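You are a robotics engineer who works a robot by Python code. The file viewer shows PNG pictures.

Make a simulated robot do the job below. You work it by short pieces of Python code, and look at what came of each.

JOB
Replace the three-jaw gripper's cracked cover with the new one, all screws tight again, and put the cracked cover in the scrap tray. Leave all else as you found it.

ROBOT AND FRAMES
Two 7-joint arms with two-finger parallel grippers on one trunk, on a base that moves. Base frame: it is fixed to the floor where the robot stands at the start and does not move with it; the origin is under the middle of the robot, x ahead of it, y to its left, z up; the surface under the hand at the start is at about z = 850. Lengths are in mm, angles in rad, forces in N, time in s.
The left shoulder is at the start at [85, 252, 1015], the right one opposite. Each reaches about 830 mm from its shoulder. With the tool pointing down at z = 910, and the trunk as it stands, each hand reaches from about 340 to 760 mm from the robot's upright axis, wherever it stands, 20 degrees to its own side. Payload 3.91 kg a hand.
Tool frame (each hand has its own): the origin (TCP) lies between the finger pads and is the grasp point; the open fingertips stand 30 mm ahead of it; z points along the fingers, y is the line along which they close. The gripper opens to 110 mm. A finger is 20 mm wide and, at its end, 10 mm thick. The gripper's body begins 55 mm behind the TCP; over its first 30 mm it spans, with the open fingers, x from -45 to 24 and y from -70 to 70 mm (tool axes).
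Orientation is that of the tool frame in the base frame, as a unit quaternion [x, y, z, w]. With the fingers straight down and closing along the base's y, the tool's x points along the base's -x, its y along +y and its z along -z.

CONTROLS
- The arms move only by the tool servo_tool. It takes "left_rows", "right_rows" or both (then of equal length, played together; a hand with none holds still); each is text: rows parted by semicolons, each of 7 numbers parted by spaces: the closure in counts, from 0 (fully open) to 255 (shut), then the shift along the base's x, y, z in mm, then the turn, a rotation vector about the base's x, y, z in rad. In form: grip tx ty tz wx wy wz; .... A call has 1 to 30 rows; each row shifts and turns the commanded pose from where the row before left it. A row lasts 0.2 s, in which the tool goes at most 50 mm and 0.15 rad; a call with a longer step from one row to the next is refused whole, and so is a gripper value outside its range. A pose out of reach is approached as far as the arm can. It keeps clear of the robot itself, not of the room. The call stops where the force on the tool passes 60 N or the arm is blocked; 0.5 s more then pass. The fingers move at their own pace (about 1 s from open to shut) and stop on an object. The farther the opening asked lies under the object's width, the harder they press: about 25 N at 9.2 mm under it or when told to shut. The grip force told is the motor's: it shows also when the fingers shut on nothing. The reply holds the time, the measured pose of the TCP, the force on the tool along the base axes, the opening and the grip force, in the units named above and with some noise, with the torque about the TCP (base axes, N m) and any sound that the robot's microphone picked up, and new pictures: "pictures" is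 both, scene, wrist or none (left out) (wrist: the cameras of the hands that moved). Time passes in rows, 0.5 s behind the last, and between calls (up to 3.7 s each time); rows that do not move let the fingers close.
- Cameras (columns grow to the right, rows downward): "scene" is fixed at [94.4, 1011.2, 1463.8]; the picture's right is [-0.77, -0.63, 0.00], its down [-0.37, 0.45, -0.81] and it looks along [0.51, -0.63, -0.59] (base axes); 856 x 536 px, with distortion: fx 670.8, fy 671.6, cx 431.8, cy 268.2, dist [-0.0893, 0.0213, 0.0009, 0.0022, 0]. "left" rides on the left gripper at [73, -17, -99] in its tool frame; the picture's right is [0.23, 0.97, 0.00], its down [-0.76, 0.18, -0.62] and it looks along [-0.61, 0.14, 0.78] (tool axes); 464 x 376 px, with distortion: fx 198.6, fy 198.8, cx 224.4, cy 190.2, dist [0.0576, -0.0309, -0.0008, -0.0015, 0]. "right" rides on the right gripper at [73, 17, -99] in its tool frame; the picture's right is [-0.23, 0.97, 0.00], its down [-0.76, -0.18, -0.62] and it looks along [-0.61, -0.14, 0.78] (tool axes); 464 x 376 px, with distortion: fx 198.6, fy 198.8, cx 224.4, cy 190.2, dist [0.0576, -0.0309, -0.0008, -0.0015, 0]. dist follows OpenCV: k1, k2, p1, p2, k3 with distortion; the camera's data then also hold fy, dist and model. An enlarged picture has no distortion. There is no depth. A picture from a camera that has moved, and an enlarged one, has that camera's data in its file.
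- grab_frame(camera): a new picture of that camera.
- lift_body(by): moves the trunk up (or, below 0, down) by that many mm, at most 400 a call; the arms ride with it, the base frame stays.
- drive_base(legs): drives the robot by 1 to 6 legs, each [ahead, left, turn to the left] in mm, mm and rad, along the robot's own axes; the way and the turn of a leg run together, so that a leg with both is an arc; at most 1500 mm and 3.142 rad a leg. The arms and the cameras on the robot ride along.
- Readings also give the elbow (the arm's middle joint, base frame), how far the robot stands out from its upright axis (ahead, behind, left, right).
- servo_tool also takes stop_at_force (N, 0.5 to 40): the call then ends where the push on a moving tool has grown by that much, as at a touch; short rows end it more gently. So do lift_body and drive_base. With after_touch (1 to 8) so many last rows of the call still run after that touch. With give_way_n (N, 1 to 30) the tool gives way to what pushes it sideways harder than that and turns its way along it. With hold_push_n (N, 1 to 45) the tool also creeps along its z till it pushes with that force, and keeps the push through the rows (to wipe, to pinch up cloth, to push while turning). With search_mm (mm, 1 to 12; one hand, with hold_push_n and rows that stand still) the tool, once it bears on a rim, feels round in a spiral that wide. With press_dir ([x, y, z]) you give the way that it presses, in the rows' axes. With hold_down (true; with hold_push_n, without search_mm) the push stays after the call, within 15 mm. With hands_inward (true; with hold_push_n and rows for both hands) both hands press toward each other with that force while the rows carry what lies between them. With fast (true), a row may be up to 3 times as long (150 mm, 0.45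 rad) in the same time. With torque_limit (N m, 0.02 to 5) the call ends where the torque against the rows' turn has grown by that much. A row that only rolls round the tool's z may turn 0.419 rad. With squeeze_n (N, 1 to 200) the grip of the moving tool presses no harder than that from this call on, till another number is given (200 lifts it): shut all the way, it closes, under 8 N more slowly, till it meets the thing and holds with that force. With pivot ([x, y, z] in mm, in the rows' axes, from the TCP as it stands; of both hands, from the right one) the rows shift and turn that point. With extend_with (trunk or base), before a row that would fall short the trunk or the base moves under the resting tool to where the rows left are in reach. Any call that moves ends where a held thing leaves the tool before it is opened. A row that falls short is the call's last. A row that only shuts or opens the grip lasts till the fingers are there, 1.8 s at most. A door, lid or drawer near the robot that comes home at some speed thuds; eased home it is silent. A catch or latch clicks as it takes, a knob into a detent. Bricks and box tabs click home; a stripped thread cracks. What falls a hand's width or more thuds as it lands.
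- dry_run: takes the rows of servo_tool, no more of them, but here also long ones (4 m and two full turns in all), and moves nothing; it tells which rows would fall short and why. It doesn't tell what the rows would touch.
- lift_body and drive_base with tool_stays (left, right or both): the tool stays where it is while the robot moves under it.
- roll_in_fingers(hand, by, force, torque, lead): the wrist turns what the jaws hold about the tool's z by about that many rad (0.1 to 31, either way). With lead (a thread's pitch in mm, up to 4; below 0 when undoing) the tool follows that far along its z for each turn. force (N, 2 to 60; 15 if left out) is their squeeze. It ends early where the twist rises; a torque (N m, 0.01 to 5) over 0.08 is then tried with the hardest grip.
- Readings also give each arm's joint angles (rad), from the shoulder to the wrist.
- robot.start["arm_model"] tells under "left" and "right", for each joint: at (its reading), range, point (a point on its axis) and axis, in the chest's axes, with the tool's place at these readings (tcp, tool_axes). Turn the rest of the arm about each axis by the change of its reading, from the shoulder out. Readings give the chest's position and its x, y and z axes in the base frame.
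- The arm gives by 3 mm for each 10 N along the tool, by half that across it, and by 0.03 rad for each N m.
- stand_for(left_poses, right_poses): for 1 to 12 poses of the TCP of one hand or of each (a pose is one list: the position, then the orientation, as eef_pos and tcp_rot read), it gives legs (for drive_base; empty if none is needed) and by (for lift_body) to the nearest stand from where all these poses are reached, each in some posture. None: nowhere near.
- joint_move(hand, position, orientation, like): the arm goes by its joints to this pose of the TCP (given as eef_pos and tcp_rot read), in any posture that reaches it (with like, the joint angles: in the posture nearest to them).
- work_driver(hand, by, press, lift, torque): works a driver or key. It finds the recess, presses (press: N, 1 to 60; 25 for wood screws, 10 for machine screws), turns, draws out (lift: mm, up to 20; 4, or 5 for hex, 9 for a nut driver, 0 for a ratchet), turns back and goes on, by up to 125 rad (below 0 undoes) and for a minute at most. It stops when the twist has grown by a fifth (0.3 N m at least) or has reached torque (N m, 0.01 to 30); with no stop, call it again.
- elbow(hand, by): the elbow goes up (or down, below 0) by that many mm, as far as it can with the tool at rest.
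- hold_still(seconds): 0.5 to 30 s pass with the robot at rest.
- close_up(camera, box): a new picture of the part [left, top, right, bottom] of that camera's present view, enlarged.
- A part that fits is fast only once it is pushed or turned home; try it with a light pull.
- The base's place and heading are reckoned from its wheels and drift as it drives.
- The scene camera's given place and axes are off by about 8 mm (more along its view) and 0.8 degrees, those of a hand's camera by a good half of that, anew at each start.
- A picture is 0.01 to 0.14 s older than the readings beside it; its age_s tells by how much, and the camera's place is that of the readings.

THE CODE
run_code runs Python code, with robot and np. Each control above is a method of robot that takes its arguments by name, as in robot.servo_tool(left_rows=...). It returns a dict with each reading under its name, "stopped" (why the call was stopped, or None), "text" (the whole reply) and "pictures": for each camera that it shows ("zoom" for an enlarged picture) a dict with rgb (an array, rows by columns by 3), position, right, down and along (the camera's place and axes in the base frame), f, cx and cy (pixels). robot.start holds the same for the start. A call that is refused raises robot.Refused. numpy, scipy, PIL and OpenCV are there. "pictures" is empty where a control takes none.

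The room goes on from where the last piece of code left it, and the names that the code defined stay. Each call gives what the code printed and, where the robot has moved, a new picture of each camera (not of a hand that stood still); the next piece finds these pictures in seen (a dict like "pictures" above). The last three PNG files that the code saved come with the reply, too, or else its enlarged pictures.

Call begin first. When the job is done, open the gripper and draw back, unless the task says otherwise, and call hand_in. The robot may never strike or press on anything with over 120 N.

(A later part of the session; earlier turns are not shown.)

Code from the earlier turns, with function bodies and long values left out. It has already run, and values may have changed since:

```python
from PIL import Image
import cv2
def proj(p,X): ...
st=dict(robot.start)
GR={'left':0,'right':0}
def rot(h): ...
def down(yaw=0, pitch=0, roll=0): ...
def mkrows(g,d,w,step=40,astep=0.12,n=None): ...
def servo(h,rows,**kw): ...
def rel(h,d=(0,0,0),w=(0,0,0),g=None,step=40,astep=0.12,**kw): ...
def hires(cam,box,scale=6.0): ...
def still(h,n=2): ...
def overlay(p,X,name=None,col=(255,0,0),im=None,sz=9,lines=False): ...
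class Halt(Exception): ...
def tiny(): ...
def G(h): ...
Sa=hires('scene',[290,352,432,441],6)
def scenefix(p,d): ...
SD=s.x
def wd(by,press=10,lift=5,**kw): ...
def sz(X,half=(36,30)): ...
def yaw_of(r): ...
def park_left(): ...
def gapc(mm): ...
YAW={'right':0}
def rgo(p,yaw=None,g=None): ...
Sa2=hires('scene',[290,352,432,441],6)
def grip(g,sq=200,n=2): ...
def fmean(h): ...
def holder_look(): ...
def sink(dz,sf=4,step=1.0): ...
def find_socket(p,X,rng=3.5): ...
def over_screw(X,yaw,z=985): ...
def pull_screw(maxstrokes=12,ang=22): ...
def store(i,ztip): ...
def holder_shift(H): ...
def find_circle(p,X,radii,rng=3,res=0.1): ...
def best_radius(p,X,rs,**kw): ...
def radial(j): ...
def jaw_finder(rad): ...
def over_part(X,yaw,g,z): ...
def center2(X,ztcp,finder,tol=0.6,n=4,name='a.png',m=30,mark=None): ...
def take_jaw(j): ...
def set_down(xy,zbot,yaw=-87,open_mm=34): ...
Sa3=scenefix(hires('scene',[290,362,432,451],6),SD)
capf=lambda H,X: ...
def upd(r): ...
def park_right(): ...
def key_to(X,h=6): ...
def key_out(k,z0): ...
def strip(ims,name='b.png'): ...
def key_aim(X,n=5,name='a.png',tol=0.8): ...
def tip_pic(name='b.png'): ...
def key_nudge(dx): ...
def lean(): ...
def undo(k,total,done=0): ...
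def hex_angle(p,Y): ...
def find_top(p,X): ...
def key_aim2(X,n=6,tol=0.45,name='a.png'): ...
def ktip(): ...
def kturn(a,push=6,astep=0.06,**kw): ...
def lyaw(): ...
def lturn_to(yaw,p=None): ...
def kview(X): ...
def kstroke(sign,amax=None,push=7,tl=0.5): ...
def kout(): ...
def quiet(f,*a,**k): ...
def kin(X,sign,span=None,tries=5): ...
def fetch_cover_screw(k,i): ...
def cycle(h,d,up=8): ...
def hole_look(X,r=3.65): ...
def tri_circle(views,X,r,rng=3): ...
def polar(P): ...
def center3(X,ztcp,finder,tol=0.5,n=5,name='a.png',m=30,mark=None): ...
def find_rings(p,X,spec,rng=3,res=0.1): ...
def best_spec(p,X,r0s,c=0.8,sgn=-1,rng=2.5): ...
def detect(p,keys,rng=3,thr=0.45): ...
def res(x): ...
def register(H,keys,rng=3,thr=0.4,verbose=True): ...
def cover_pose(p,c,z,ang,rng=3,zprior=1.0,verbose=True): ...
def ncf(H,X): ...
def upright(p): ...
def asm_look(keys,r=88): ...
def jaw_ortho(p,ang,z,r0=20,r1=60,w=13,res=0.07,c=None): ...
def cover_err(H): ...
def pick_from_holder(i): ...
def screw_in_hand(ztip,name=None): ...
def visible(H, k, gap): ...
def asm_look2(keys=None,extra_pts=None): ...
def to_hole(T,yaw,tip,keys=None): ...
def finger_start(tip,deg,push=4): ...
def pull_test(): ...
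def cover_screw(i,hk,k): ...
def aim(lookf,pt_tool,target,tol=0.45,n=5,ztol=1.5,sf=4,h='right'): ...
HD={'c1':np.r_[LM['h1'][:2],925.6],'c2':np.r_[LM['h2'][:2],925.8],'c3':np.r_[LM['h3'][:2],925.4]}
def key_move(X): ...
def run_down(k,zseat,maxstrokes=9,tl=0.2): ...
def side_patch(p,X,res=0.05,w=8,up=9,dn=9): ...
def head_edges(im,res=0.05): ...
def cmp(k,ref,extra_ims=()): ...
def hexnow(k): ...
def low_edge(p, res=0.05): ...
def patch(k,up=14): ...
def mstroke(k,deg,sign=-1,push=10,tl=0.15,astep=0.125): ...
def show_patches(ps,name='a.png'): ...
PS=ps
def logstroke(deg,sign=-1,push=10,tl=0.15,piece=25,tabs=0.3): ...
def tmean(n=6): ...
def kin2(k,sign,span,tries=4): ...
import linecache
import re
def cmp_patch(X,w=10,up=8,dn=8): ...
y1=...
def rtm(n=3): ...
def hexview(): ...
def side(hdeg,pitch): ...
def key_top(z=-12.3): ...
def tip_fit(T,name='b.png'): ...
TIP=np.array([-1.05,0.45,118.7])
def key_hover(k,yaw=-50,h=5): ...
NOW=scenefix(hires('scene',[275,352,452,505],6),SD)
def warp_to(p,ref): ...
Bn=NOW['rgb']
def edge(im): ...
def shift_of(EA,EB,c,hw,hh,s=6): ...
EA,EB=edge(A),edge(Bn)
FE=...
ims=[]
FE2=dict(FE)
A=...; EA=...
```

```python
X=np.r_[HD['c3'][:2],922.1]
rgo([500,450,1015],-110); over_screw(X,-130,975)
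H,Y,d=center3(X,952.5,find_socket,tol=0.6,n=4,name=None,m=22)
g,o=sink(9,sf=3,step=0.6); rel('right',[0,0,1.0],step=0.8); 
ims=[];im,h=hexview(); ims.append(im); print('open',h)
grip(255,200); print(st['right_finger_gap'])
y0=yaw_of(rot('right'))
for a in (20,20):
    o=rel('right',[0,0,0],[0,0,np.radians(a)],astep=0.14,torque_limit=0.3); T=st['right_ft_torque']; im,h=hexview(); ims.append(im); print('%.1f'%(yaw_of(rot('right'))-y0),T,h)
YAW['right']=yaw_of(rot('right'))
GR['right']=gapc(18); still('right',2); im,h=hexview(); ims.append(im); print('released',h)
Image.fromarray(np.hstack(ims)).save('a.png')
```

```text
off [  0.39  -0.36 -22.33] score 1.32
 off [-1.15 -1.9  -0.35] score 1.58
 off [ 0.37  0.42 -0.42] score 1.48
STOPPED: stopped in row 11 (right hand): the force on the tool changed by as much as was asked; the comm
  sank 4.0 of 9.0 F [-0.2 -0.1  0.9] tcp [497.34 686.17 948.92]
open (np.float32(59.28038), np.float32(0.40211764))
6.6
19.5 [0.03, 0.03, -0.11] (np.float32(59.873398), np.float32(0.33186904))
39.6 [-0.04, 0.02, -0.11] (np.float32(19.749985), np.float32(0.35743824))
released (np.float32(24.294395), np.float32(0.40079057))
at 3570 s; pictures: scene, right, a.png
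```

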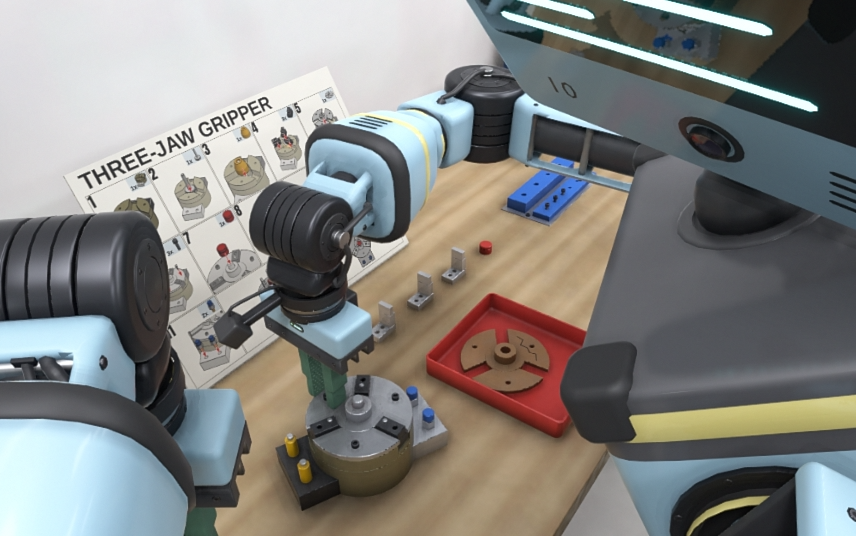

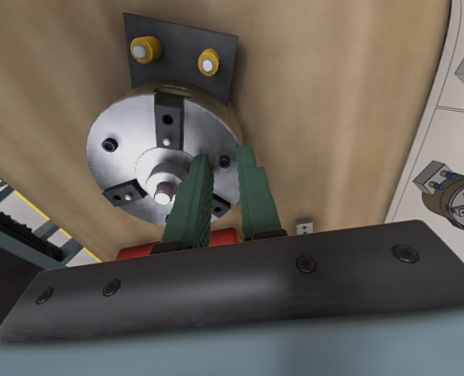

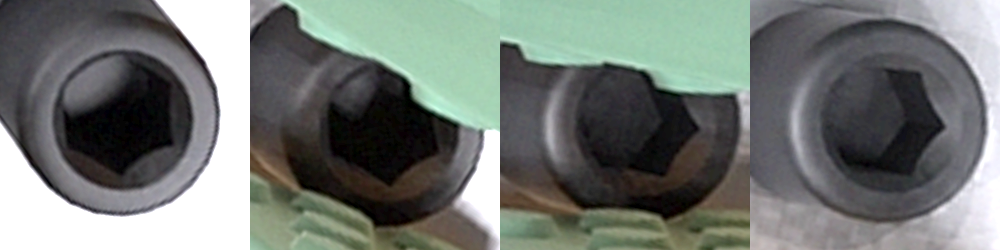

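```python
rel('right',[0,0,3],step=1.5); still('right')
H,Y,d=center3(X,952.5,find_socket,tol=0.4,n=5,name=None,m=22); X=np.r_[Y[:2],922.1]
g,o=sink(9,sf=3,step=0.6); rel('right',[0,0,1.2],step=0.8); 
ims=[];im,h=hexview(); ims.append(im); print('open',h)
grip(255,200); print(st['right_finger_gap'],fmean('right'),st['right_ft_torque'])
y0=yaw_of(rot('right'))
for a in (15,-15,-15,-15,-15):
    o=rel('right',[0,0,0],[0,0,np.radians(a)],astep=0.14,torque_limit=0.3); T=st['right_ft_torque']; F=st['right_wrist_force']; im,h=hexview(); ims.append(im); print('%.1f'%(yaw_of(rot('right'))-y0),T,F,h,rtm(2))
YAW['right']=yaw_of(rot('right'))
GR['right']=gapc(18); still('right',2); im,h=hexview(); ims.append(im); print('released',h)
Image.fromarray(np.hstack(ims)).save('a.png')
```

```text
off [0.31 1.37 0.11] score 0.76
 off [-0.01 -0.49 -0.2 ] score 0.79
 off [-0.58 -0.11 -0.95] score 0.76
 off [0.49 0.34 1.06] score 0.80
 off [ 0.37 -0.18  0.14] score 0.81
STOPPED: stopped in row 10 (right hand): the force on the tool changed by as much as was asked; the comm
  sank 3.0 of 9.0 F [ 0.3 -1.3 -0.1] tcp [498.47 687.14 949.37]
open (np.float32(26.058882), np.float32(0.39926302))
6.7 [ 2.5 -0.1  1.4] [0.02, -0.05, -0.02]
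15.4 [0.08, 0.05, -0.04] [-1.2, 1.6, -0.1] (np.float32(40.274796), np.float32(0.41689005)) -0.025
0.4 [0.02, -0.06, 0.12] [1.7, 1.6, 2.7] (np.float32(24.298527), np.float32(0.3388591)) 0.035
-14.4 [0.0, -0.01, 0.09] [1.3, 0.0, 4.0] (np.float32(20.58266), np.float32(0.09373933)) 0.075
-29.7 [0.02, -0.04, 0.07] [2.3, 1.0, 0.7] (np.float32(56.317238), np.float32(0.45476252)) 0.06
-44.6 [-0.04, -0.01, 0.08] [-0.8, -1.0, 1.1] (np.float32(32.19629), np.float32(0.1021023)) -0.025
released (np.float32(9.276514), np.float32(0.31192377))
at 3596 s; pictures: scene, right, a.png
```

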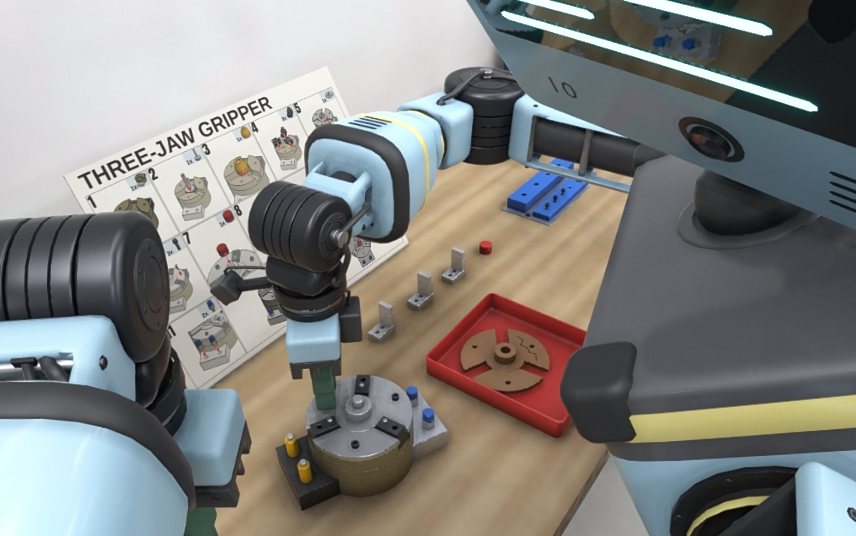

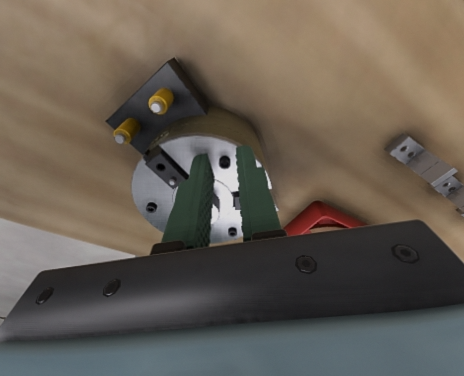

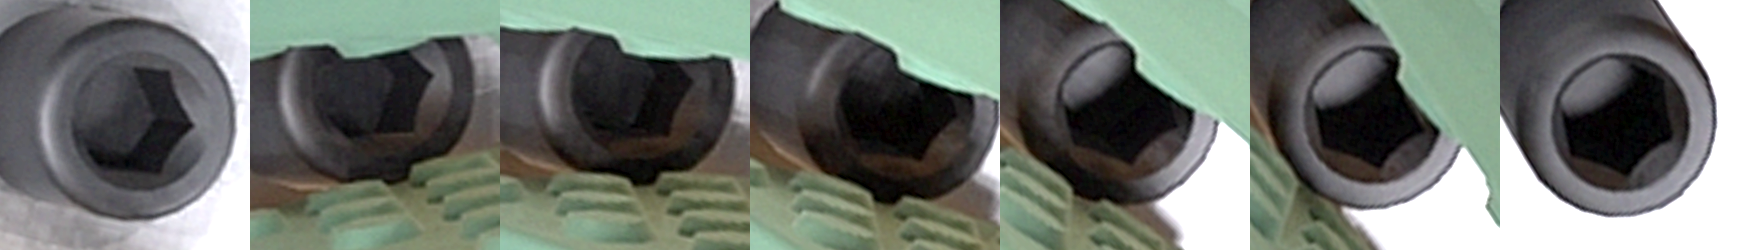

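```python
rel('right',[0,0,12],step=3); rel('right',[0,0,55],step=15); rgo([490,520,1015],-100); park_right()
key_move(HD['c3']); print('hex',hexnow('c3'))
d=kin2('c3',-1,200); y0=lyaw(); print('depth',d,y0%60)
for tl in (0.05,0.08,0.11,0.14,0.2):
    o=servo('left',mkrows(255,[0,0,0],[0,0,-np.radians(65)],astep=0.1),hold_push_n=10,pivot=rot('left').apply(TIP).tolist(),torque_limit=tl)
    print(tl,'rel %.1f'%(lyaw()-y0),st['left_ft_torque'],st['left_wrist_force'],bool(o['stopped']))
    if not o['stopped'] or lyaw()<-150: break
y1=lyaw(); kout(); print(y1%60,hexnow('c3')); tiny()
```

```text
hex (np.float32(9.996685), np.float32(0.60431975))
 head [498.84 686.92 922.1 ] hex 9.3 (0.60) score 0.44 start yaw 66
 aim: offset [-0.15  0.75 -4.5 ] score 0.56 0.60
 aim: offset [-0.25 -0.65 -4.69] score 0.53 0.67
 aim: offset [ 0.56 -0.09 -4.39] score 0.54 0.64
 aim: offset [-0.35 -0.72 -3.99] score 0.53 0.65
 aim: offset [-0.19  0.78 -3.9 ] score 0.56 0.60
 aim: offset [ 0.37 -0.21 -3.23] score 0.54 0.62
STOPPED: stopped in row 11 (left hand): the force on the tool changed by as much as was asked; the comma
  depth 0.9
  depth 1.2
  retry, hex off -3.9260416883861353
 aim: offset [-0.13 -0.69 -1.52] score 0.52 0.59
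 aim: offset [-0.11 -0.68 -1.42] score 0.52 0.60
 aim: offset [ 0.17  0.8  -1.4 ] score 0.54 0.53
 aim: offset [-0.09 -0.76 -0.86] score 0.52 0.61
 aim: offset [-0.11 -0.6  -0.91] score 0.52 0.60
 aim: offset [ 0.75  0.35 -2.31] score 0.51 0.59
STOPPED: stopped in row 8 (left hand): the force on the tool changed by as much as was asked; the comman
  depth 1.1
  depth 1.7
  retry, hex off 7.148626114880962
 aim: offset [-0.33  0.44 -0.7 ] score 0.55 0.54
 aim: offset [ 1.15  0.4  -0.98] score 0.53 0.53
 aim: offset [ 0.35 -0.48 -0.33] score 0.52 0.61
 aim: offset [ 0.34 -0.48 -0.38] score 0.53 0.61
 aim: offset [-0.51  2.73 -1.94] score 0.60 0.09
 aim: offset [ 0.14 -1.75 -1.25] score 0.51 0.67

Traceback (most recent call last):
  File "code178", line 3, in <module>
    d=kin2('c3',-1,200); y0=lyaw(); print('depth',d,y0%60)
  File "code148", line 9, in kin2
    quiet(kin,HD[k],sign,span=span)
    ~~~~~^^^^^^^^^^^^^^^^^^^^^^^^^^
  File "code98", line 6, in quiet
    with contextlib.redirect_stdout(buf): return f(*a,**k)
                                                 ~^^^^^^^^
  File "code100", line 12, in kin
    if np.hypot(*d[:2])>1.5: raise Halt('aim')
                             ^^^^^^^^^^^^^^^^^
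Halt: aim
at 3638 s; pictures: scene, right, left, 4560_zoom.png, 4564_zoom.png, 4568_zoom.png
```

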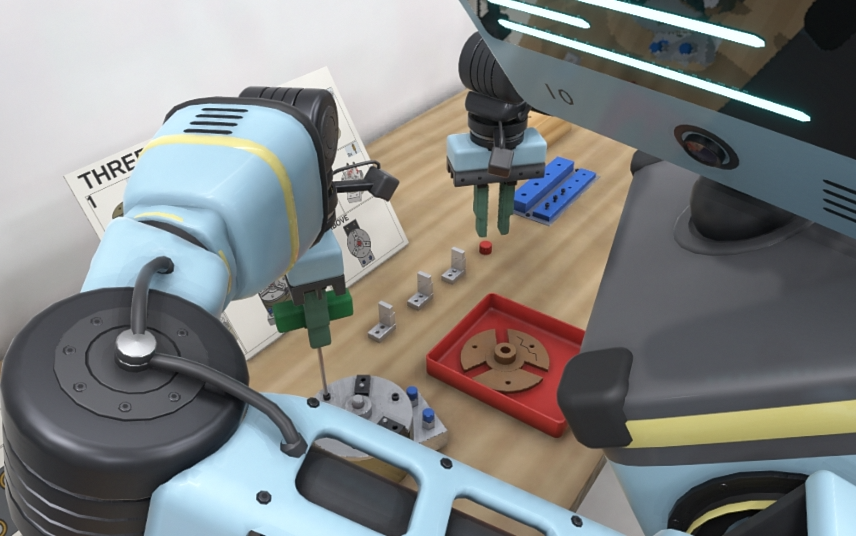

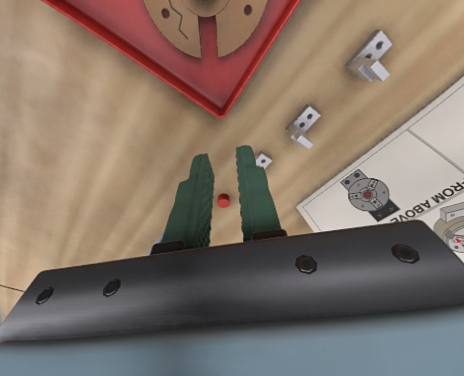

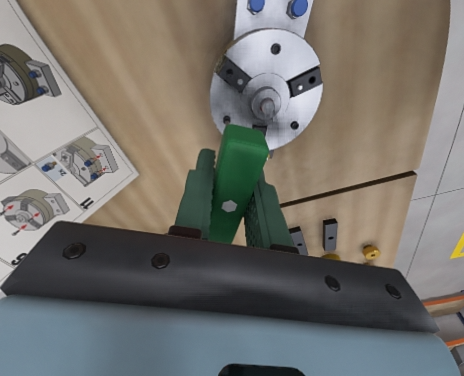

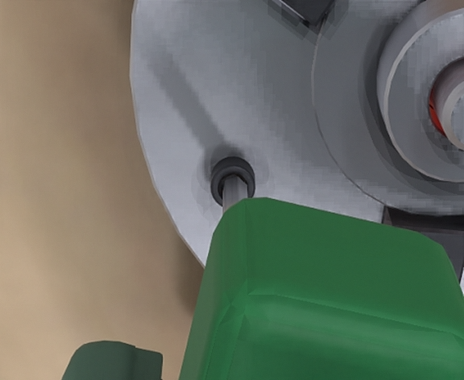

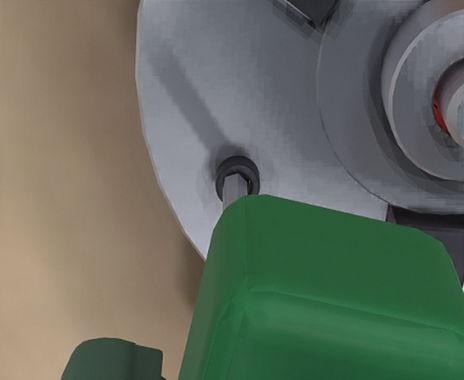

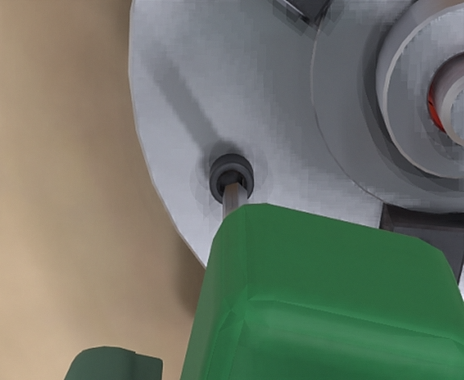

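```python
rel('left',[0,0,12],step=3)
HD['c3'][:2]=[498.8,686.9]
def hover(k,yaw=-50,h=5):
    X=HD[k].copy(); lturn_to(yaw,X+[0,0,21]); H,Y,(ha,q),sc=kview(X); r=down(yaw)
    if sc<0.2: raise Halt('no head')
    rel('left',Y+[0,0,h+1]-r.apply(TIP)-H['tp'],(r*H['tq'].inv()).as_rotvec(),step=6); still('left')
    d,sc=quiet(key_aim2,np.r_[Y[:2],X[2]],name=None,tol=0.8,n=4); print(k,'head',Y,'hex %.1f'%ha,'off',d)
    if np.hypot(*d[:2])>1.4: raise Halt('aim')
    return ha
hover('c3'); r=wd(2.0,press=10,torque=0.08); kout(); print(hexnow('c3')); tiny()
```

```text
c3 head [499.4  687.52 922.1 ] hex 10.2 off [-0.1   0.31 -3.63]
STOPPED: the bit has found no recess
time_s: 3707.6 | turned: 0.0 | stopped: the bit has found no recess
 tip [499.94 686.   919.4 ] lean [-0.87  0.32] F [-0.4, 0.5, -0.9] T [0.02, 0.07, 0.04] q7 0.66
(np.float32(11.578564), np.float32(0.6411976))
at 3710 s; pictures: scene, left, a.png
```

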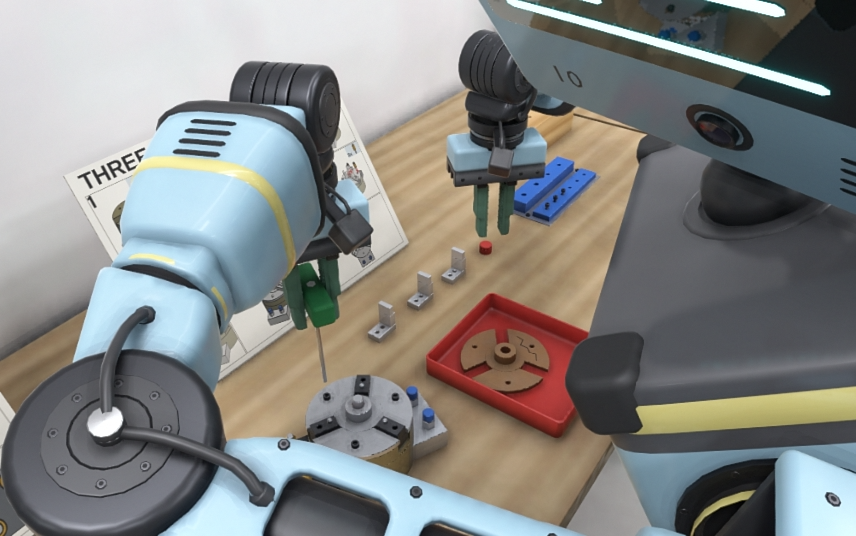

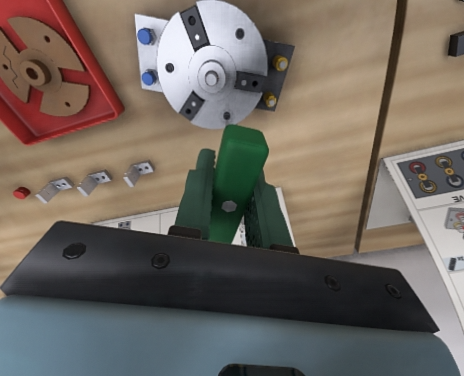

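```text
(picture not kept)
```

```python
def kin3(k,sign=-1,ystart=-10,tries=5):
    X=HD[k].copy()
    for t in range(tries):
        lturn_to(ystart,X+[0,0,21]); H,Y,(ha,q),sc=kview(X)
        if sc<0.2: raise Halt('no head')
        y0=ha-3+60*round((ystart-ha+3)/60); r=down(y0)
        rel('left',Y+[0,0,5]-r.apply(TIP)-H['tp'],(r*H['tq'].inv()).as_rotvec(),step=6); still('left')
        d,sc=quiet(key_aim2,np.r_[Y[:2],X[2]],name=None,tol=0.55,n=5)
        if np.hypot(*d[:2])>1.0: continue
        quiet(servo,'left',mkrows(255,[0,0,-11],[0,0,0],step=0.8),stop_at_force=4)
        for a in (0,0.12*sign):
            servo('left',mkrows(255,[0,0,0],[0,0,a],n=4),hold_push_n=7,pivot=rot('left').apply(TIP).tolist()); depth=X[2]-ktip()[2]
            if depth>2.7: break
        if depth>6: raise Halt('too deep')
        if depth>2.7: HD[k][:2]=Y[:2]; return ha,depth,t
        rel('left',[0,0,8],step=2)
    raise Halt('not in')
print(kin3('c3',ystart=0)); y0=lyaw()
for tl in (0.05,0.08,0.11,0.14,0.2):
    o=quiet(servo,'left',mkrows(255,[0,0,0],[0,0,-np.radians(65)],astep=0.1),hold_push_n=10,pivot=rot('left').apply(TIP).tolist(),torque_limit=tl)
    print(tl,'rel %.1f'%(lyaw()-y0),st['left_ft_torque'],st['left_wrist_force'],o['stopped'])
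    if not o['stopped'] or lyaw()<-150: break
y1=lyaw(); kout(); print(y1%60,hexnow('c3')); tiny()
```

```text
(np.float32(11.791613), np.float64(4.391021016135596), 4)
0.05 rel -61.1 [-0.02, -0.03, 0.01] [-0.7, 0.4, -0.3] stopped in row 12 (left hand): the torque grew by the amount asked; the commanded pose is now the measured one
0.08 rel -125.8 [-0.06, 0.25, 0.02] [-1.8, -0.5, 9.4] None
2.6769894949620436 (np.float32(56.813927), np.float32(0.6150663))
at 3772 s; pictures: scene, left, a.png
```

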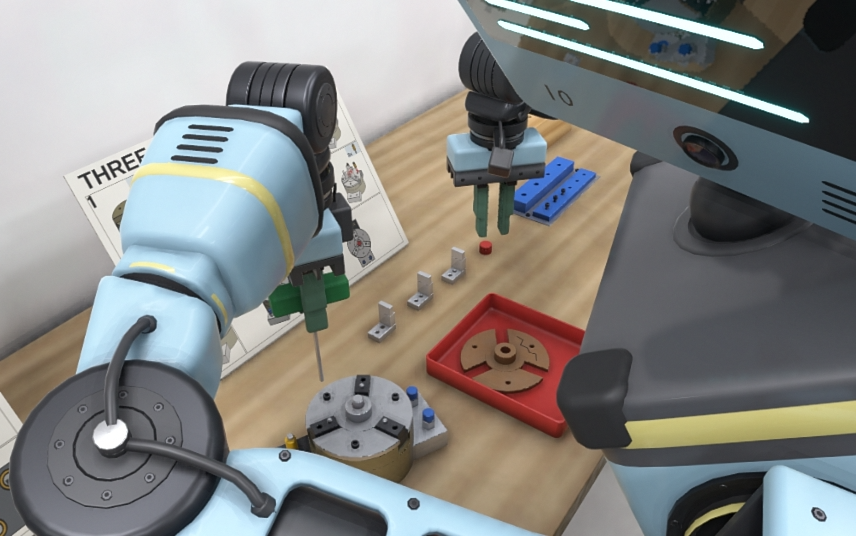

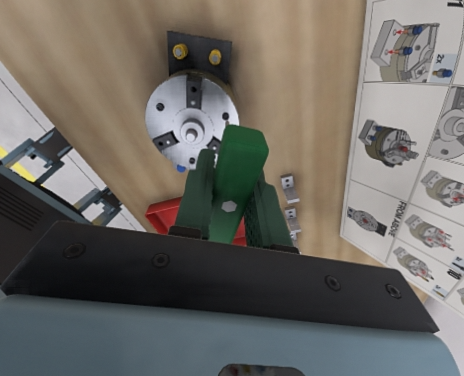

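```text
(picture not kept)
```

```python
print(kin3('c3',sign=1,ystart=-100)); y0=lyaw()
for tl in (0.05,0.08,0.12,0.2,0.4):
    b=40-(lyaw()-y0)
    if b<3: break
    o=quiet(servo,'left',mkrows(255,[0,0,0],[0,0,np.radians(b)],astep=0.06),hold_push_n=10,pivot=rot('left').apply(TIP).tolist(),torque_limit=tl)
    print(tl,'rel %.1f'%(lyaw()-y0),st['left_ft_torque'],st['left_wrist_force'],o['stopped'])
y1=lyaw(); kout(); print(y0%60,y1%60,hexnow('c3')); tiny()
```

```text
Traceback (most recent call last):
  File "code181", line 1, in <module>
    print(kin3('c3',sign=1,ystart=-100)); y0=lyaw()
          ~~~~^^^^^^^^^^^^^^^^^^^^^^^^^
  File "code180", line 17, in kin3
    raise Halt('not in')
Halt: not in
at 3831 s; pictures: scene, left, 4797_zoom.png, 4801_zoom.png, 4805_zoom.png
```

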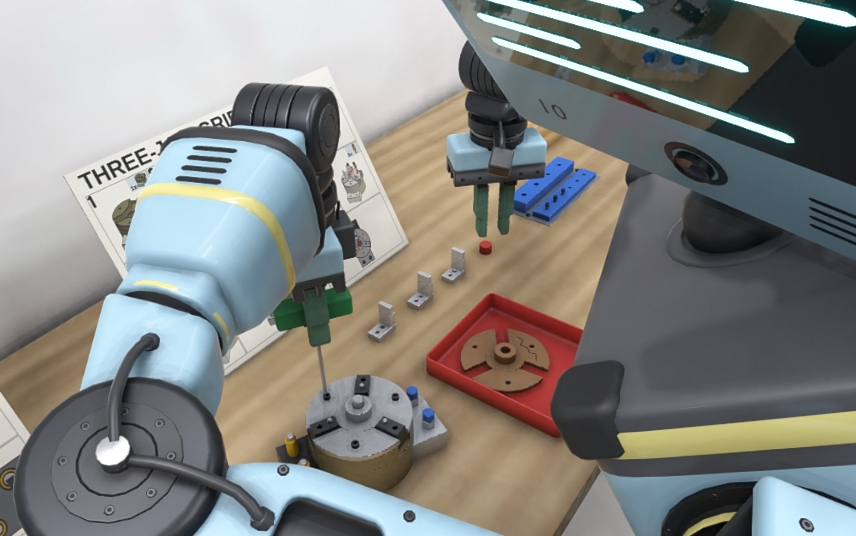

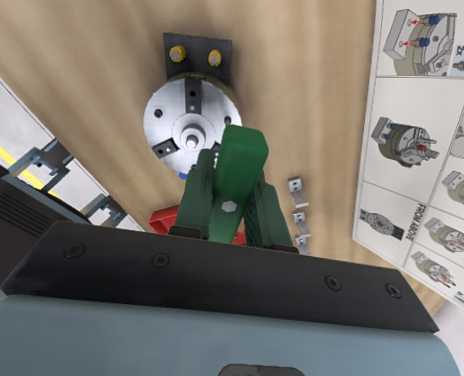

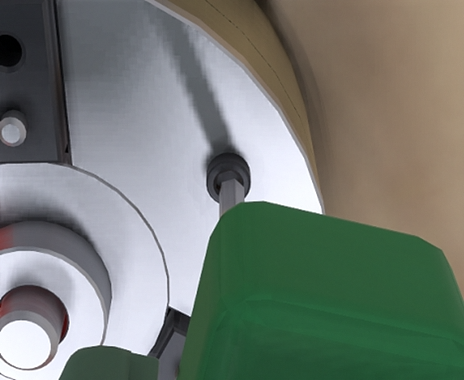

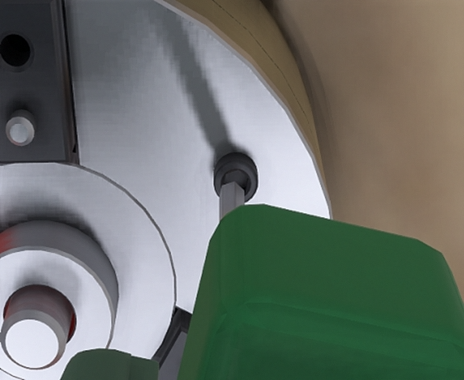

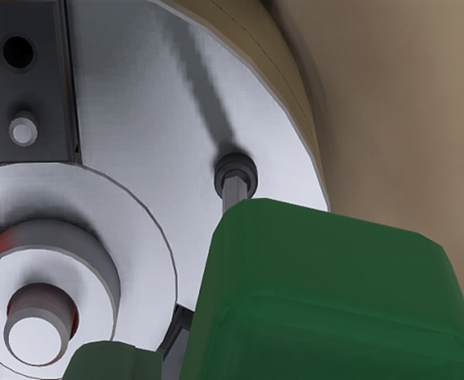

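```python
rel('left',[0,0,12],step=3); lturn_to(-50,np.r_[ktip()[:2],965]); lturn_to(-50,[545,720,965]); tip_fit(TIP); print(key_top(-12.3),st['chest position'],st['trunk travel left (down, up)'],st['left_joint angles'])
g=G('left'); z=sz(ktip()); im=overlay(z,g['tp']+g['tq'].apply([TIP,TIP-[0,0,20]]),lines=True); c=proj(z,ktip())[0].astype(int); Image.fromarray(im[c[1]-100:c[1]+50,c[0]-75:c[0]+75]).resize((600,600),Image.BICUBIC).save('a.png')
```

```text
(array([ -0.58,   0.16, -12.3 ]), np.float64(7.670170576564342)) [101.3, 554.4, 1119.0] [-371.0, 143.0] [2.388, 0.225, -1.511, 1.381, 1.845, -1.749, 0.019]
at 3836 s; pictures: scene, left, b.png, a.png
```

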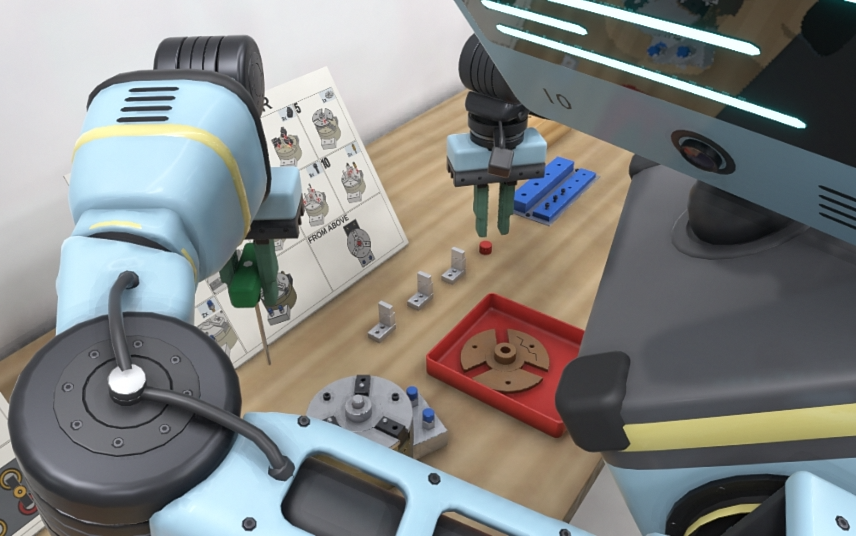

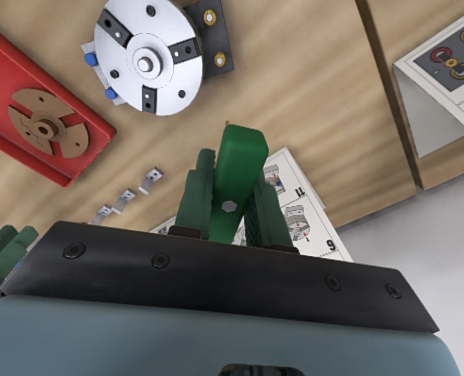

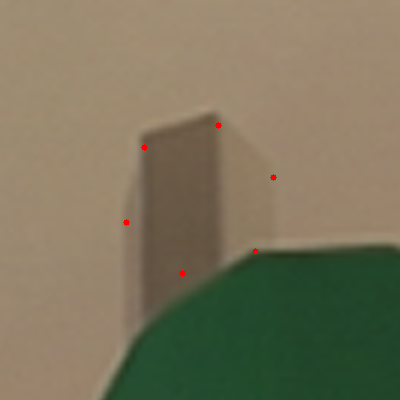

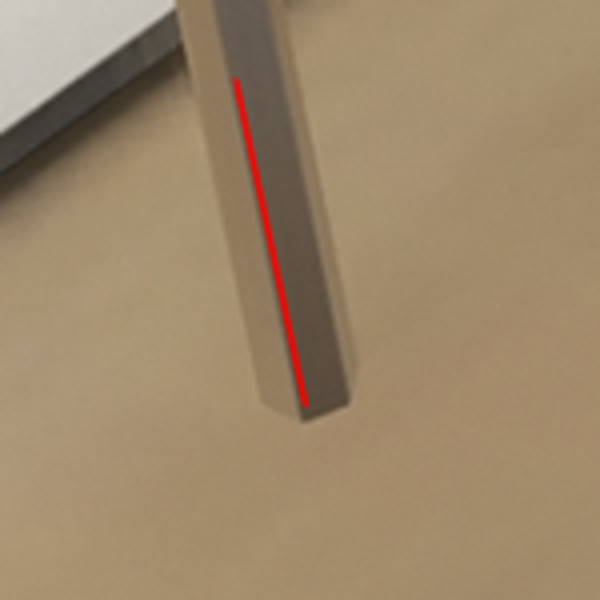

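```python
TIP=np.array([-0.3,0.28,117.6])
def kin3(k,sign=-1,ystart=-10,tries=5):
    X=HD[k].copy()
    for t in range(tries):
        lturn_to(ystart,X+[0,0,22]); H,Y,(ha,q),sc=kview(X)
        if sc<0.2: raise Halt('no head')
        y0=ha-3+60*round((ystart-ha+3)/60); r=down(y0)
        rel('left',Y+[0,0,6]-r.apply(TIP)-H['tp'],(r*H['tq'].inv()).as_rotvec(),step=6); still('left')
        for i in range(6):
            d,sc=quiet(key_aim2,np.r_[Y[:2],X[2]],name=None,n=1)
            if np.hypot(*d[:2])<0.5+0.05*i: break
            rel('left',np.r_[d[:2]*(0.7 if np.hypot(*d[:2])>1.3 else 0.4),max(0,4+d[2])]); still('left')
        if np.hypot(*d[:2])>1.0: print(' aim',d); continue
        quiet(servo,'left',mkrows(255,[0,0,-12],[0,0,0],step=0.8),stop_at_force=4)
        for a in (0,0.12*sign):
            servo('left',mkrows(255,[0,0,0],[0,0,a],n=4),hold_push_n=7,pivot=rot('left').apply(TIP).tolist()); depth=X[2]-ktip()[2]
            if depth>1.8: break
        if depth>5: raise Halt('too deep')
        if depth>1.8: HD[k][:2]=Y[:2]; return round(float(ha),1),round(depth,1),t
        print(' rim',round(depth,1),d); rel('left',[0,0,8],step=2)
    raise Halt('not in')
lturn_to(-50,np.r_[HD['c3'][:2],965])
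print(kin3('c3',sign=1,ystart=-100)); y0=lyaw()
for tl in (0.05,0.08,0.12,0.2,0.4):
    b=40-(lyaw()-y0)
    if b<3: break
    o=quiet(servo,'left',mkrows(255,[0,0,0],[0,0,np.radians(b)],astep=0.06),hold_push_n=10,pivot=rot('left').apply(TIP).tolist(),torque_limit=tl)
    print(tl,'rel %.1f'%(lyaw()-y0),st['left_ft_torque'],st['left_wrist_force'],o['stopped'])
y1=lyaw(); kout(); print(y0%60,y1%60,hexnow('c3')); tiny()
```

```text
(54.1, np.float64(3.5), 0)
0.05 rel 39.8 [-0.04, 0.15, 0.0] [-1.3, -0.9, 10.5] None
51.03013435513796 30.810450859277836 (np.float32(2.1625233), np.float32(0.56833214))
at 3854 s; pictures: scene, left, a.png
```

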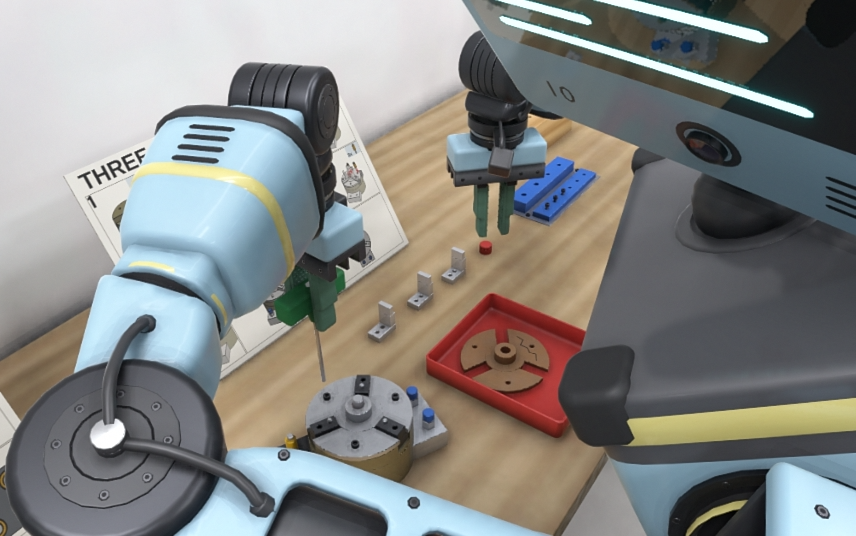

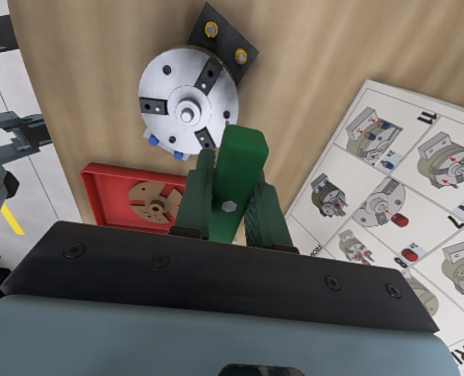

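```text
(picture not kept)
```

```python
def tstroke(k,deg,push=20,astep=0.1,sign=-1,tl=0.35):
    ha,dp,t=kin3(k,sign=sign,ystart=-62-sign*deg/2); y0=lyaw(); Ts=[]
    servo('left',['255 0 0 0 0 0 0']*3,hold_push_n=push); left=deg
    while left>1:
        b=min(left,120); left-=b
        o=servo('left',mkrows(255,[0,0,0],[0,0,sign*np.radians(b)],astep=astep),hold_push_n=push,pivot=rot('left').apply(TIP).tolist(),torque_limit=tl); Ts.append(st['left_ft_torque'][2])
        if o['stopped']: break
    y1=lyaw(); F=st['left_wrist_force']; rel('left',[0,0,12+0.2*push],step=2); h1=hexnow(k)
    print(k,'push',push,'key %.0f'%(y1-y0),'hex %.1f -> %.1f (%.1f)'%(ha,h1[0],(h1[0]-ha+45)%60-45),'lag %.0f'%((h1[0]-y1)%60),'Tz',Ts,'F',F,'tries',t); return o
for i in range(4):
    o=tstroke('c3',100,push=20)
    if o['stopped']: break
tiny()
```

```text
c3 push 20 key -100 hex 1.3 -> 58.6 (-2.7) lag 40 Tz [0.07] F [0.0, -1.6, 18.0] tries 0
c3 push 20 key -100 hex 58.8 -> 56.3 (-2.5) lag 41 Tz [0.08] F [-0.8, 0.4, 20.2] tries 0
c3 push 20 key -100 hex 55.9 -> 50.5 (-5.4) lag 37 Tz [0.04] F [-0.4, 0.5, 20.7] tries 0
c3 push 20 key -100 hex 51.1 -> 50.0 (-1.1) lag 42 Tz [0.06] F [-0.3, -0.5, 20.5] tries 0
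at 3929 s; pictures: scene, left, a.png
```

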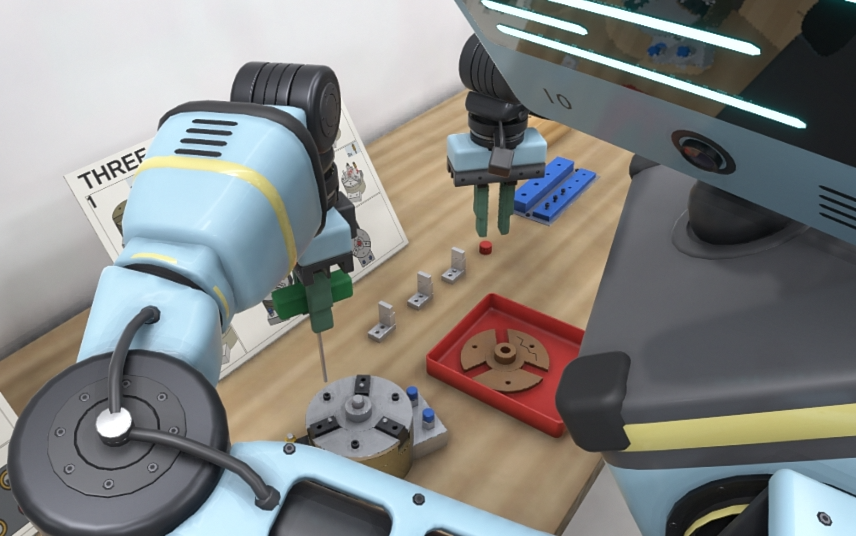

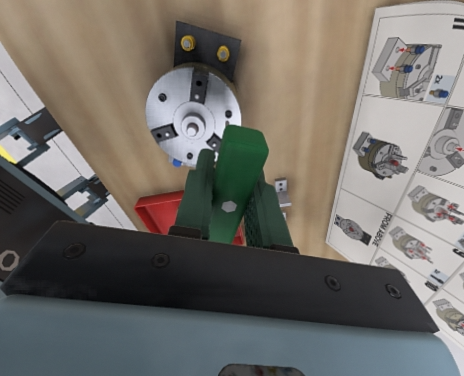

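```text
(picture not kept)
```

```python
def entry(k,off,ystart=-60):
    X=HD[k].copy(); lturn_to(ystart,X+[0,0,22]); H,Y,(ha,q),sc=kview(X)
    y0=ha-3+off+60*round((ystart-ha+3-off)/60); r=down(y0)
    rel('left',Y+[0,0,6]-r.apply(TIP)-H['tp'],(r*H['tq'].inv()).as_rotvec(),step=6); still('left')
    for i in range(7):
        d,sc=quiet(key_aim2,np.r_[Y[:2],X[2]],name=None,n=1)
        if np.hypot(*d[:2])<0.4+0.04*i: break
        rel('left',np.r_[d[:2]*(0.7 if np.hypot(*d[:2])>1.3 else 0.4),max(0,4+d[2])]); still('left')
    quiet(servo,'left',mkrows(255,[0,0,-12],[0,0,0],step=0.8),stop_at_force=4); z1=ktip()[2]
    servo('left',mkrows(255,[0,0,0],[0,0,0],n=4),hold_push_n=7); z2=ktip()[2]
    print('off',off,'aim',d,'depth %.1f %.1f'%(X[2]-z1,X[2]-z2),st['left_wrist_force']); rel('left',[0,0,12],step=2)
for off in (30,0,30,15): entry('c3',off)
tiny()
```

```text
off 30 aim [ 0.16  0.   -5.06] depth 3.6 3.5 [0.2, 1.2, 6.6]
off 0 aim [-0.13  0.34 -4.9 ] depth 1.1 3.7 [-0.6, -0.2, 6.9]
off 30 aim [-0.18 -0.06 -6.01] depth 0.8 4.1 [0.1, 0.1, 6.1]
off 15 aim [-0.02  0.56 -6.72] depth 3.8 3.8 [-0.3, -0.4, 7.2]
at 3977 s; pictures: scene, left, a.png
```

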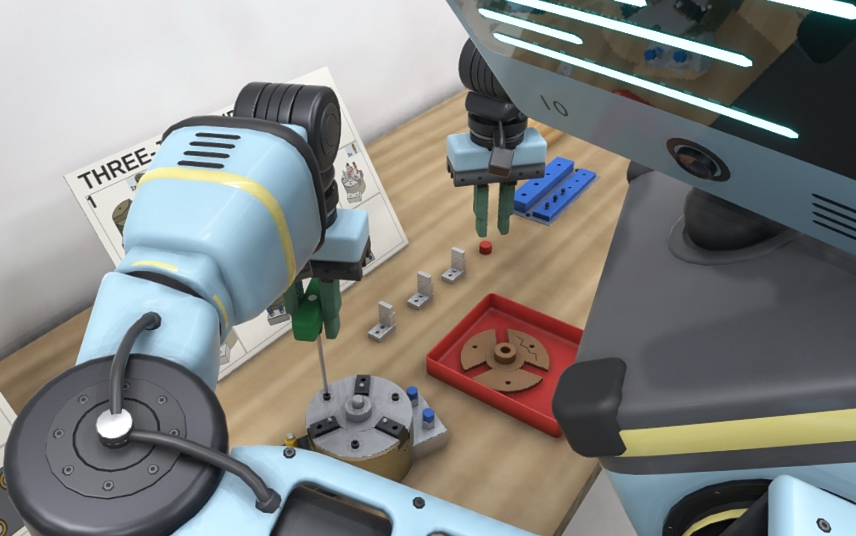

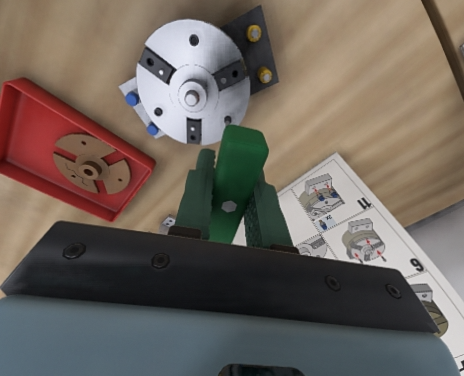

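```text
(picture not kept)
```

```python
def rstroke(k,deg,push=10,**kw): return tstroke(k,deg,push=push,sign=1,tl=0.5,**kw)
PS=[PS[0],patch('c3')]
for deg in (50,50,50):
    rstroke('c3',deg); PS.append(patch('c3'))
show_patches(PS)
```

```text
rim 0.8 [ 0.4  -0.22 -6.94]
c3 push 10 key 50 hex 47.5 -> 49.8 (2.3) lag 15 Tz [-0.01] F [-1.3, 1.5, 7.2] tries 1
c3 push 10 key 50 hex 49.0 -> 49.8 (0.8) lag 14 Tz [0.0] F [-1.1, 0.4, 9.2] tries 0
c3 push 10 key 50 hex 48.5 -> 55.5 (7.0) lag 20 Tz [-0.02] F [0.9, 1.4, 10.7] tries 0
at 4036 s; pictures: scene, left, a.png
```

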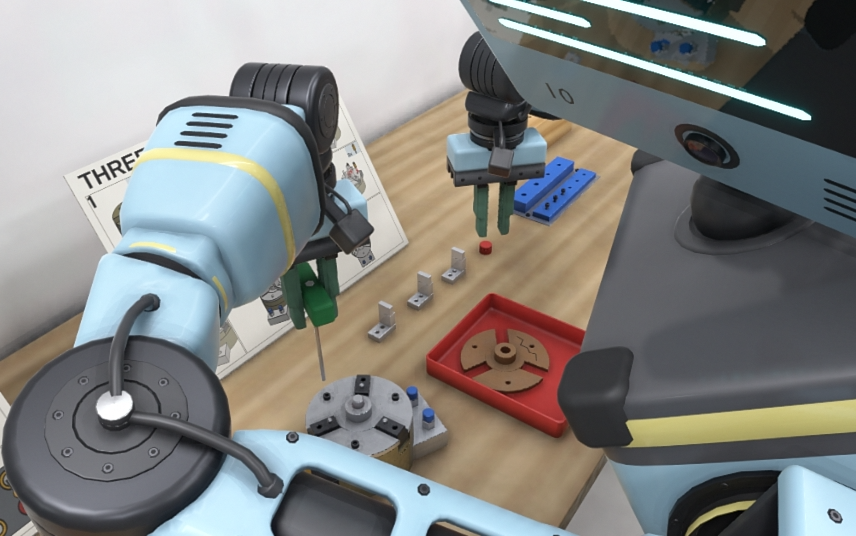

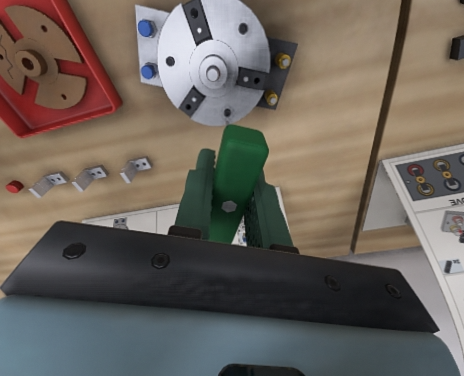

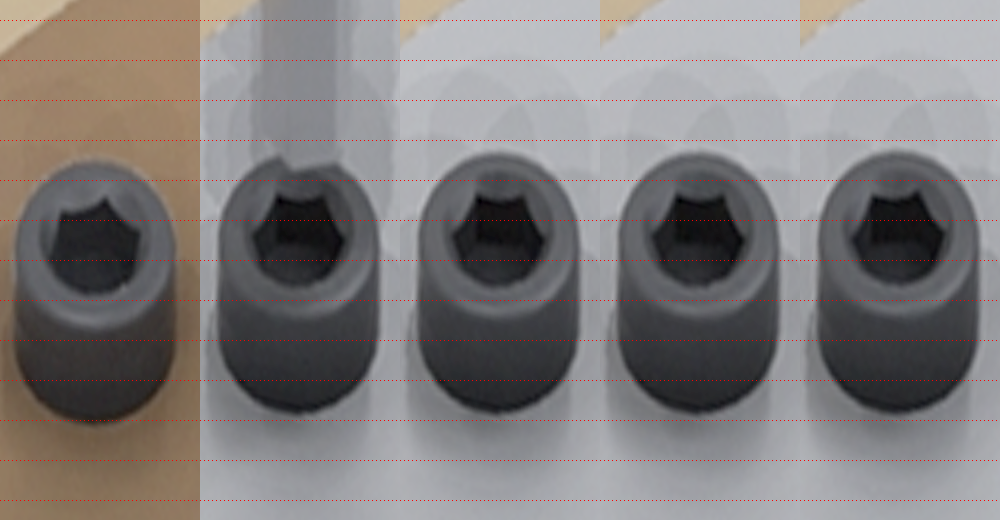

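```python
def hover(k,yaw=-50,h=5,off=(0.9,0.6)):
    X=HD[k].copy(); lturn_to(yaw,X+[0,0,22]); H,Y,(ha,q),sc=kview(X); r=down(yaw)
    if sc<0.2: raise Halt('no head')
    rel('left',Y+[off[0],off[1],h+1]-r.apply(TIP)-H['tp'],(r*H['tq'].inv()).as_rotvec(),step=6); still('left')
    for i in range(5):
        d,sc=quiet(key_aim2,np.r_[Y[:2],X[2]],name=None,n=1); e=d[:2]+off
        if 0.7<np.hypot(*d[:2])<1.5: break
        rel('left',np.r_[e*0.6,max(0,4+d[2])]); still('left')
    print(k,'head',Y,'hex %.1f'%ha,'off',d); HD[k][:2]=Y[:2]
    if np.hypot(*d[:2])>1.8: raise Halt('aim')
    return ha
hover('c3'); r=wd(-5.5,press=10); y1=lyaw(); kout(); print(y1%60,hexnow('c3')); PS.append(patch('c3')); show_patches([PS[0]]+PS[-2:])
```

```text
c3 head [498.99 687.01 922.1 ] hex 56.5 off [-0.97  0.38 -5.78]
STOPPED: the bit has found no recess
time_s: 4103.9 | turned: 0.0 | stopped: the bit has found no recess
 tip [499.52 686.17 920.1 ] lean [0.27 0.61] F [0.9, 0.2, 0.5] T [0.05, -0.01, 0.01] q7 -0.785
9.795980323307688 (np.float32(12.390219), np.float32(0.5962014))
at 4107 s; pictures: scene, left, a.png
```

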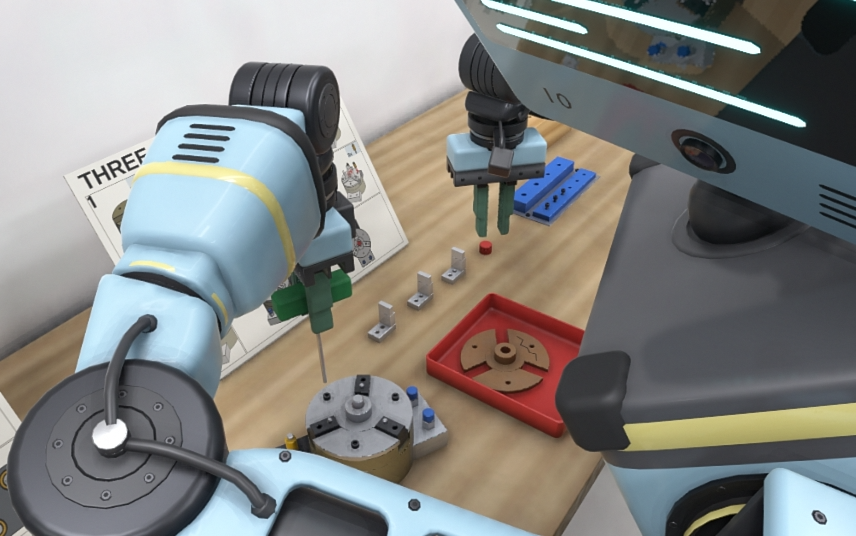

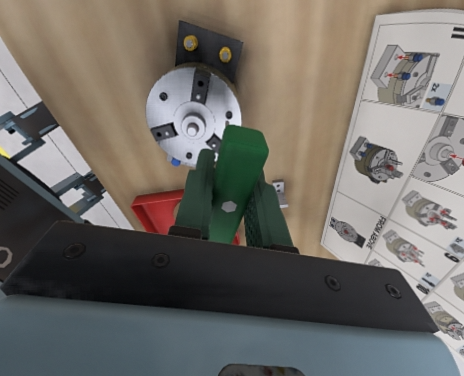

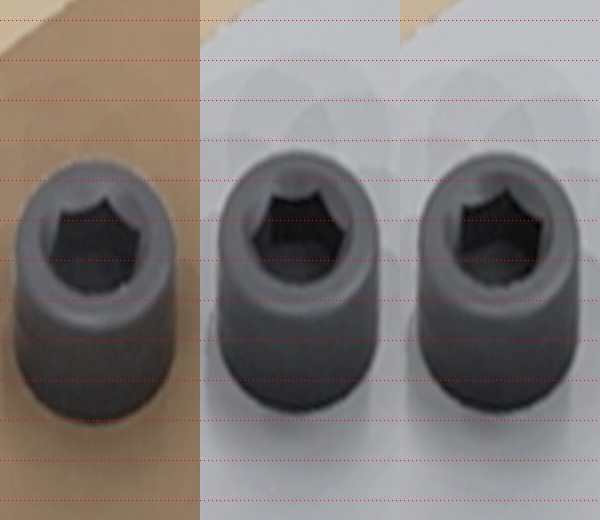

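```python
lturn_to(-50,np.r_[ktip()[:2],985]); park_left()
from scipy.ndimage import map_coordinates, gaussian_filter
from scipy.optimize import minimize
def head_fit(p,X0,dbg=None):
    """fit far top rim and near bottom edge of a head; returns visible height (mm) and centre"""
    v=gaussian_filter(p['rgb'].astype(np.float64).mean(2),0.7)
    n=p['position']-X0; a0=np.arctan2(n[1],n[0])
    def arc(c,z,angs,r): return proj(p,np.c_[c[0]+r*np.cos(a0+angs),c[1]+r*np.sin(a0+angs),np.full(len(angs),z)])
    def sc(c,z,angs,r):
        ui=arc(c,z,angs,r-0.12); uo=arc(c,z,angs,r+0.12)
        a=map_coordinates(v,ui[:,::-1].T,order=3); b=map_coordinates(v,uo[:,::-1].T,order=3); return np.mean(b-a)
    far=np.radians(np.linspace(100,260,41)); near=np.radians(np.linspace(-60,60,31))
    best=max(((sc(X0[:2]+[dx,dy],X0[2],far,4.15),dx,dy) for dx in np.arange(-2,2.1,0.25) for dy in np.arange(-2,2.1,0.25)))
    c=minimize(lambda c:-sc(c,X0[2],far,4.15),X0[:2]+best[1:],method='Nelder-Mead',options=dict(initial_simplex=X0[:2]+best[1:]+np.array([[0,0],[.1,0],[0,.1]]),xatol=0.003)).x
    zs=np.arange(3.6,5.8,0.02); s=[sc(c,X0[2]-z,near,4.25) for z in zs]
    return round(float(zs[int(np.argmax(s))]),2),np.round(c,2),round(max(s),1)
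REF={'Sa':scenefix(Sa,SD),'Sa2':scenefix(Sa2,SD),'Sa3':Sa3}
for k in ('c1','c2','c3'):
    X0=np.r_[HD[k][:2],921.9]
    for n,p in REF.items():
        if n!='Sa3' and k!='c1': continue
        print(k,n,head_fit(p,X0))
    for i in range(2): print(k,'now',head_fit(sz(X0+[i*0.7,0,0]),X0))
tiny()
```

```text
c1 Sa (4.1, array([438.69, 641.57]), np.float64(21.1))
c1 Sa2 (5.52, array([439.98, 641.97]), np.float64(2.1))
c1 Sa3 (4.14, array([438.75, 641.46]), np.float64(22.1))
c1 now (4.18, array([438.92, 641.08]), np.float64(38.6))
c1 now (4.2, array([438.89, 641.1 ]), np.float64(39.1))
c2 Sa3 (4.08, array([428.1 , 715.34]), np.float64(19.1))
c2 now (4.14, array([428.53, 715.06]), np.float64(40.1))
c2 now (4.14, array([428.53, 715.06]), np.float64(40.0))
c3 Sa3 (4.14, array([497.51, 687.55]), np.float64(20.4))
c3 now (4.1, array([497.81, 687.08]), np.float64(40.9))
c3 now (4.1, array([497.81, 687.08]), np.float64(40.9))
at 4113 s; pictures: scene, left, a.png
```

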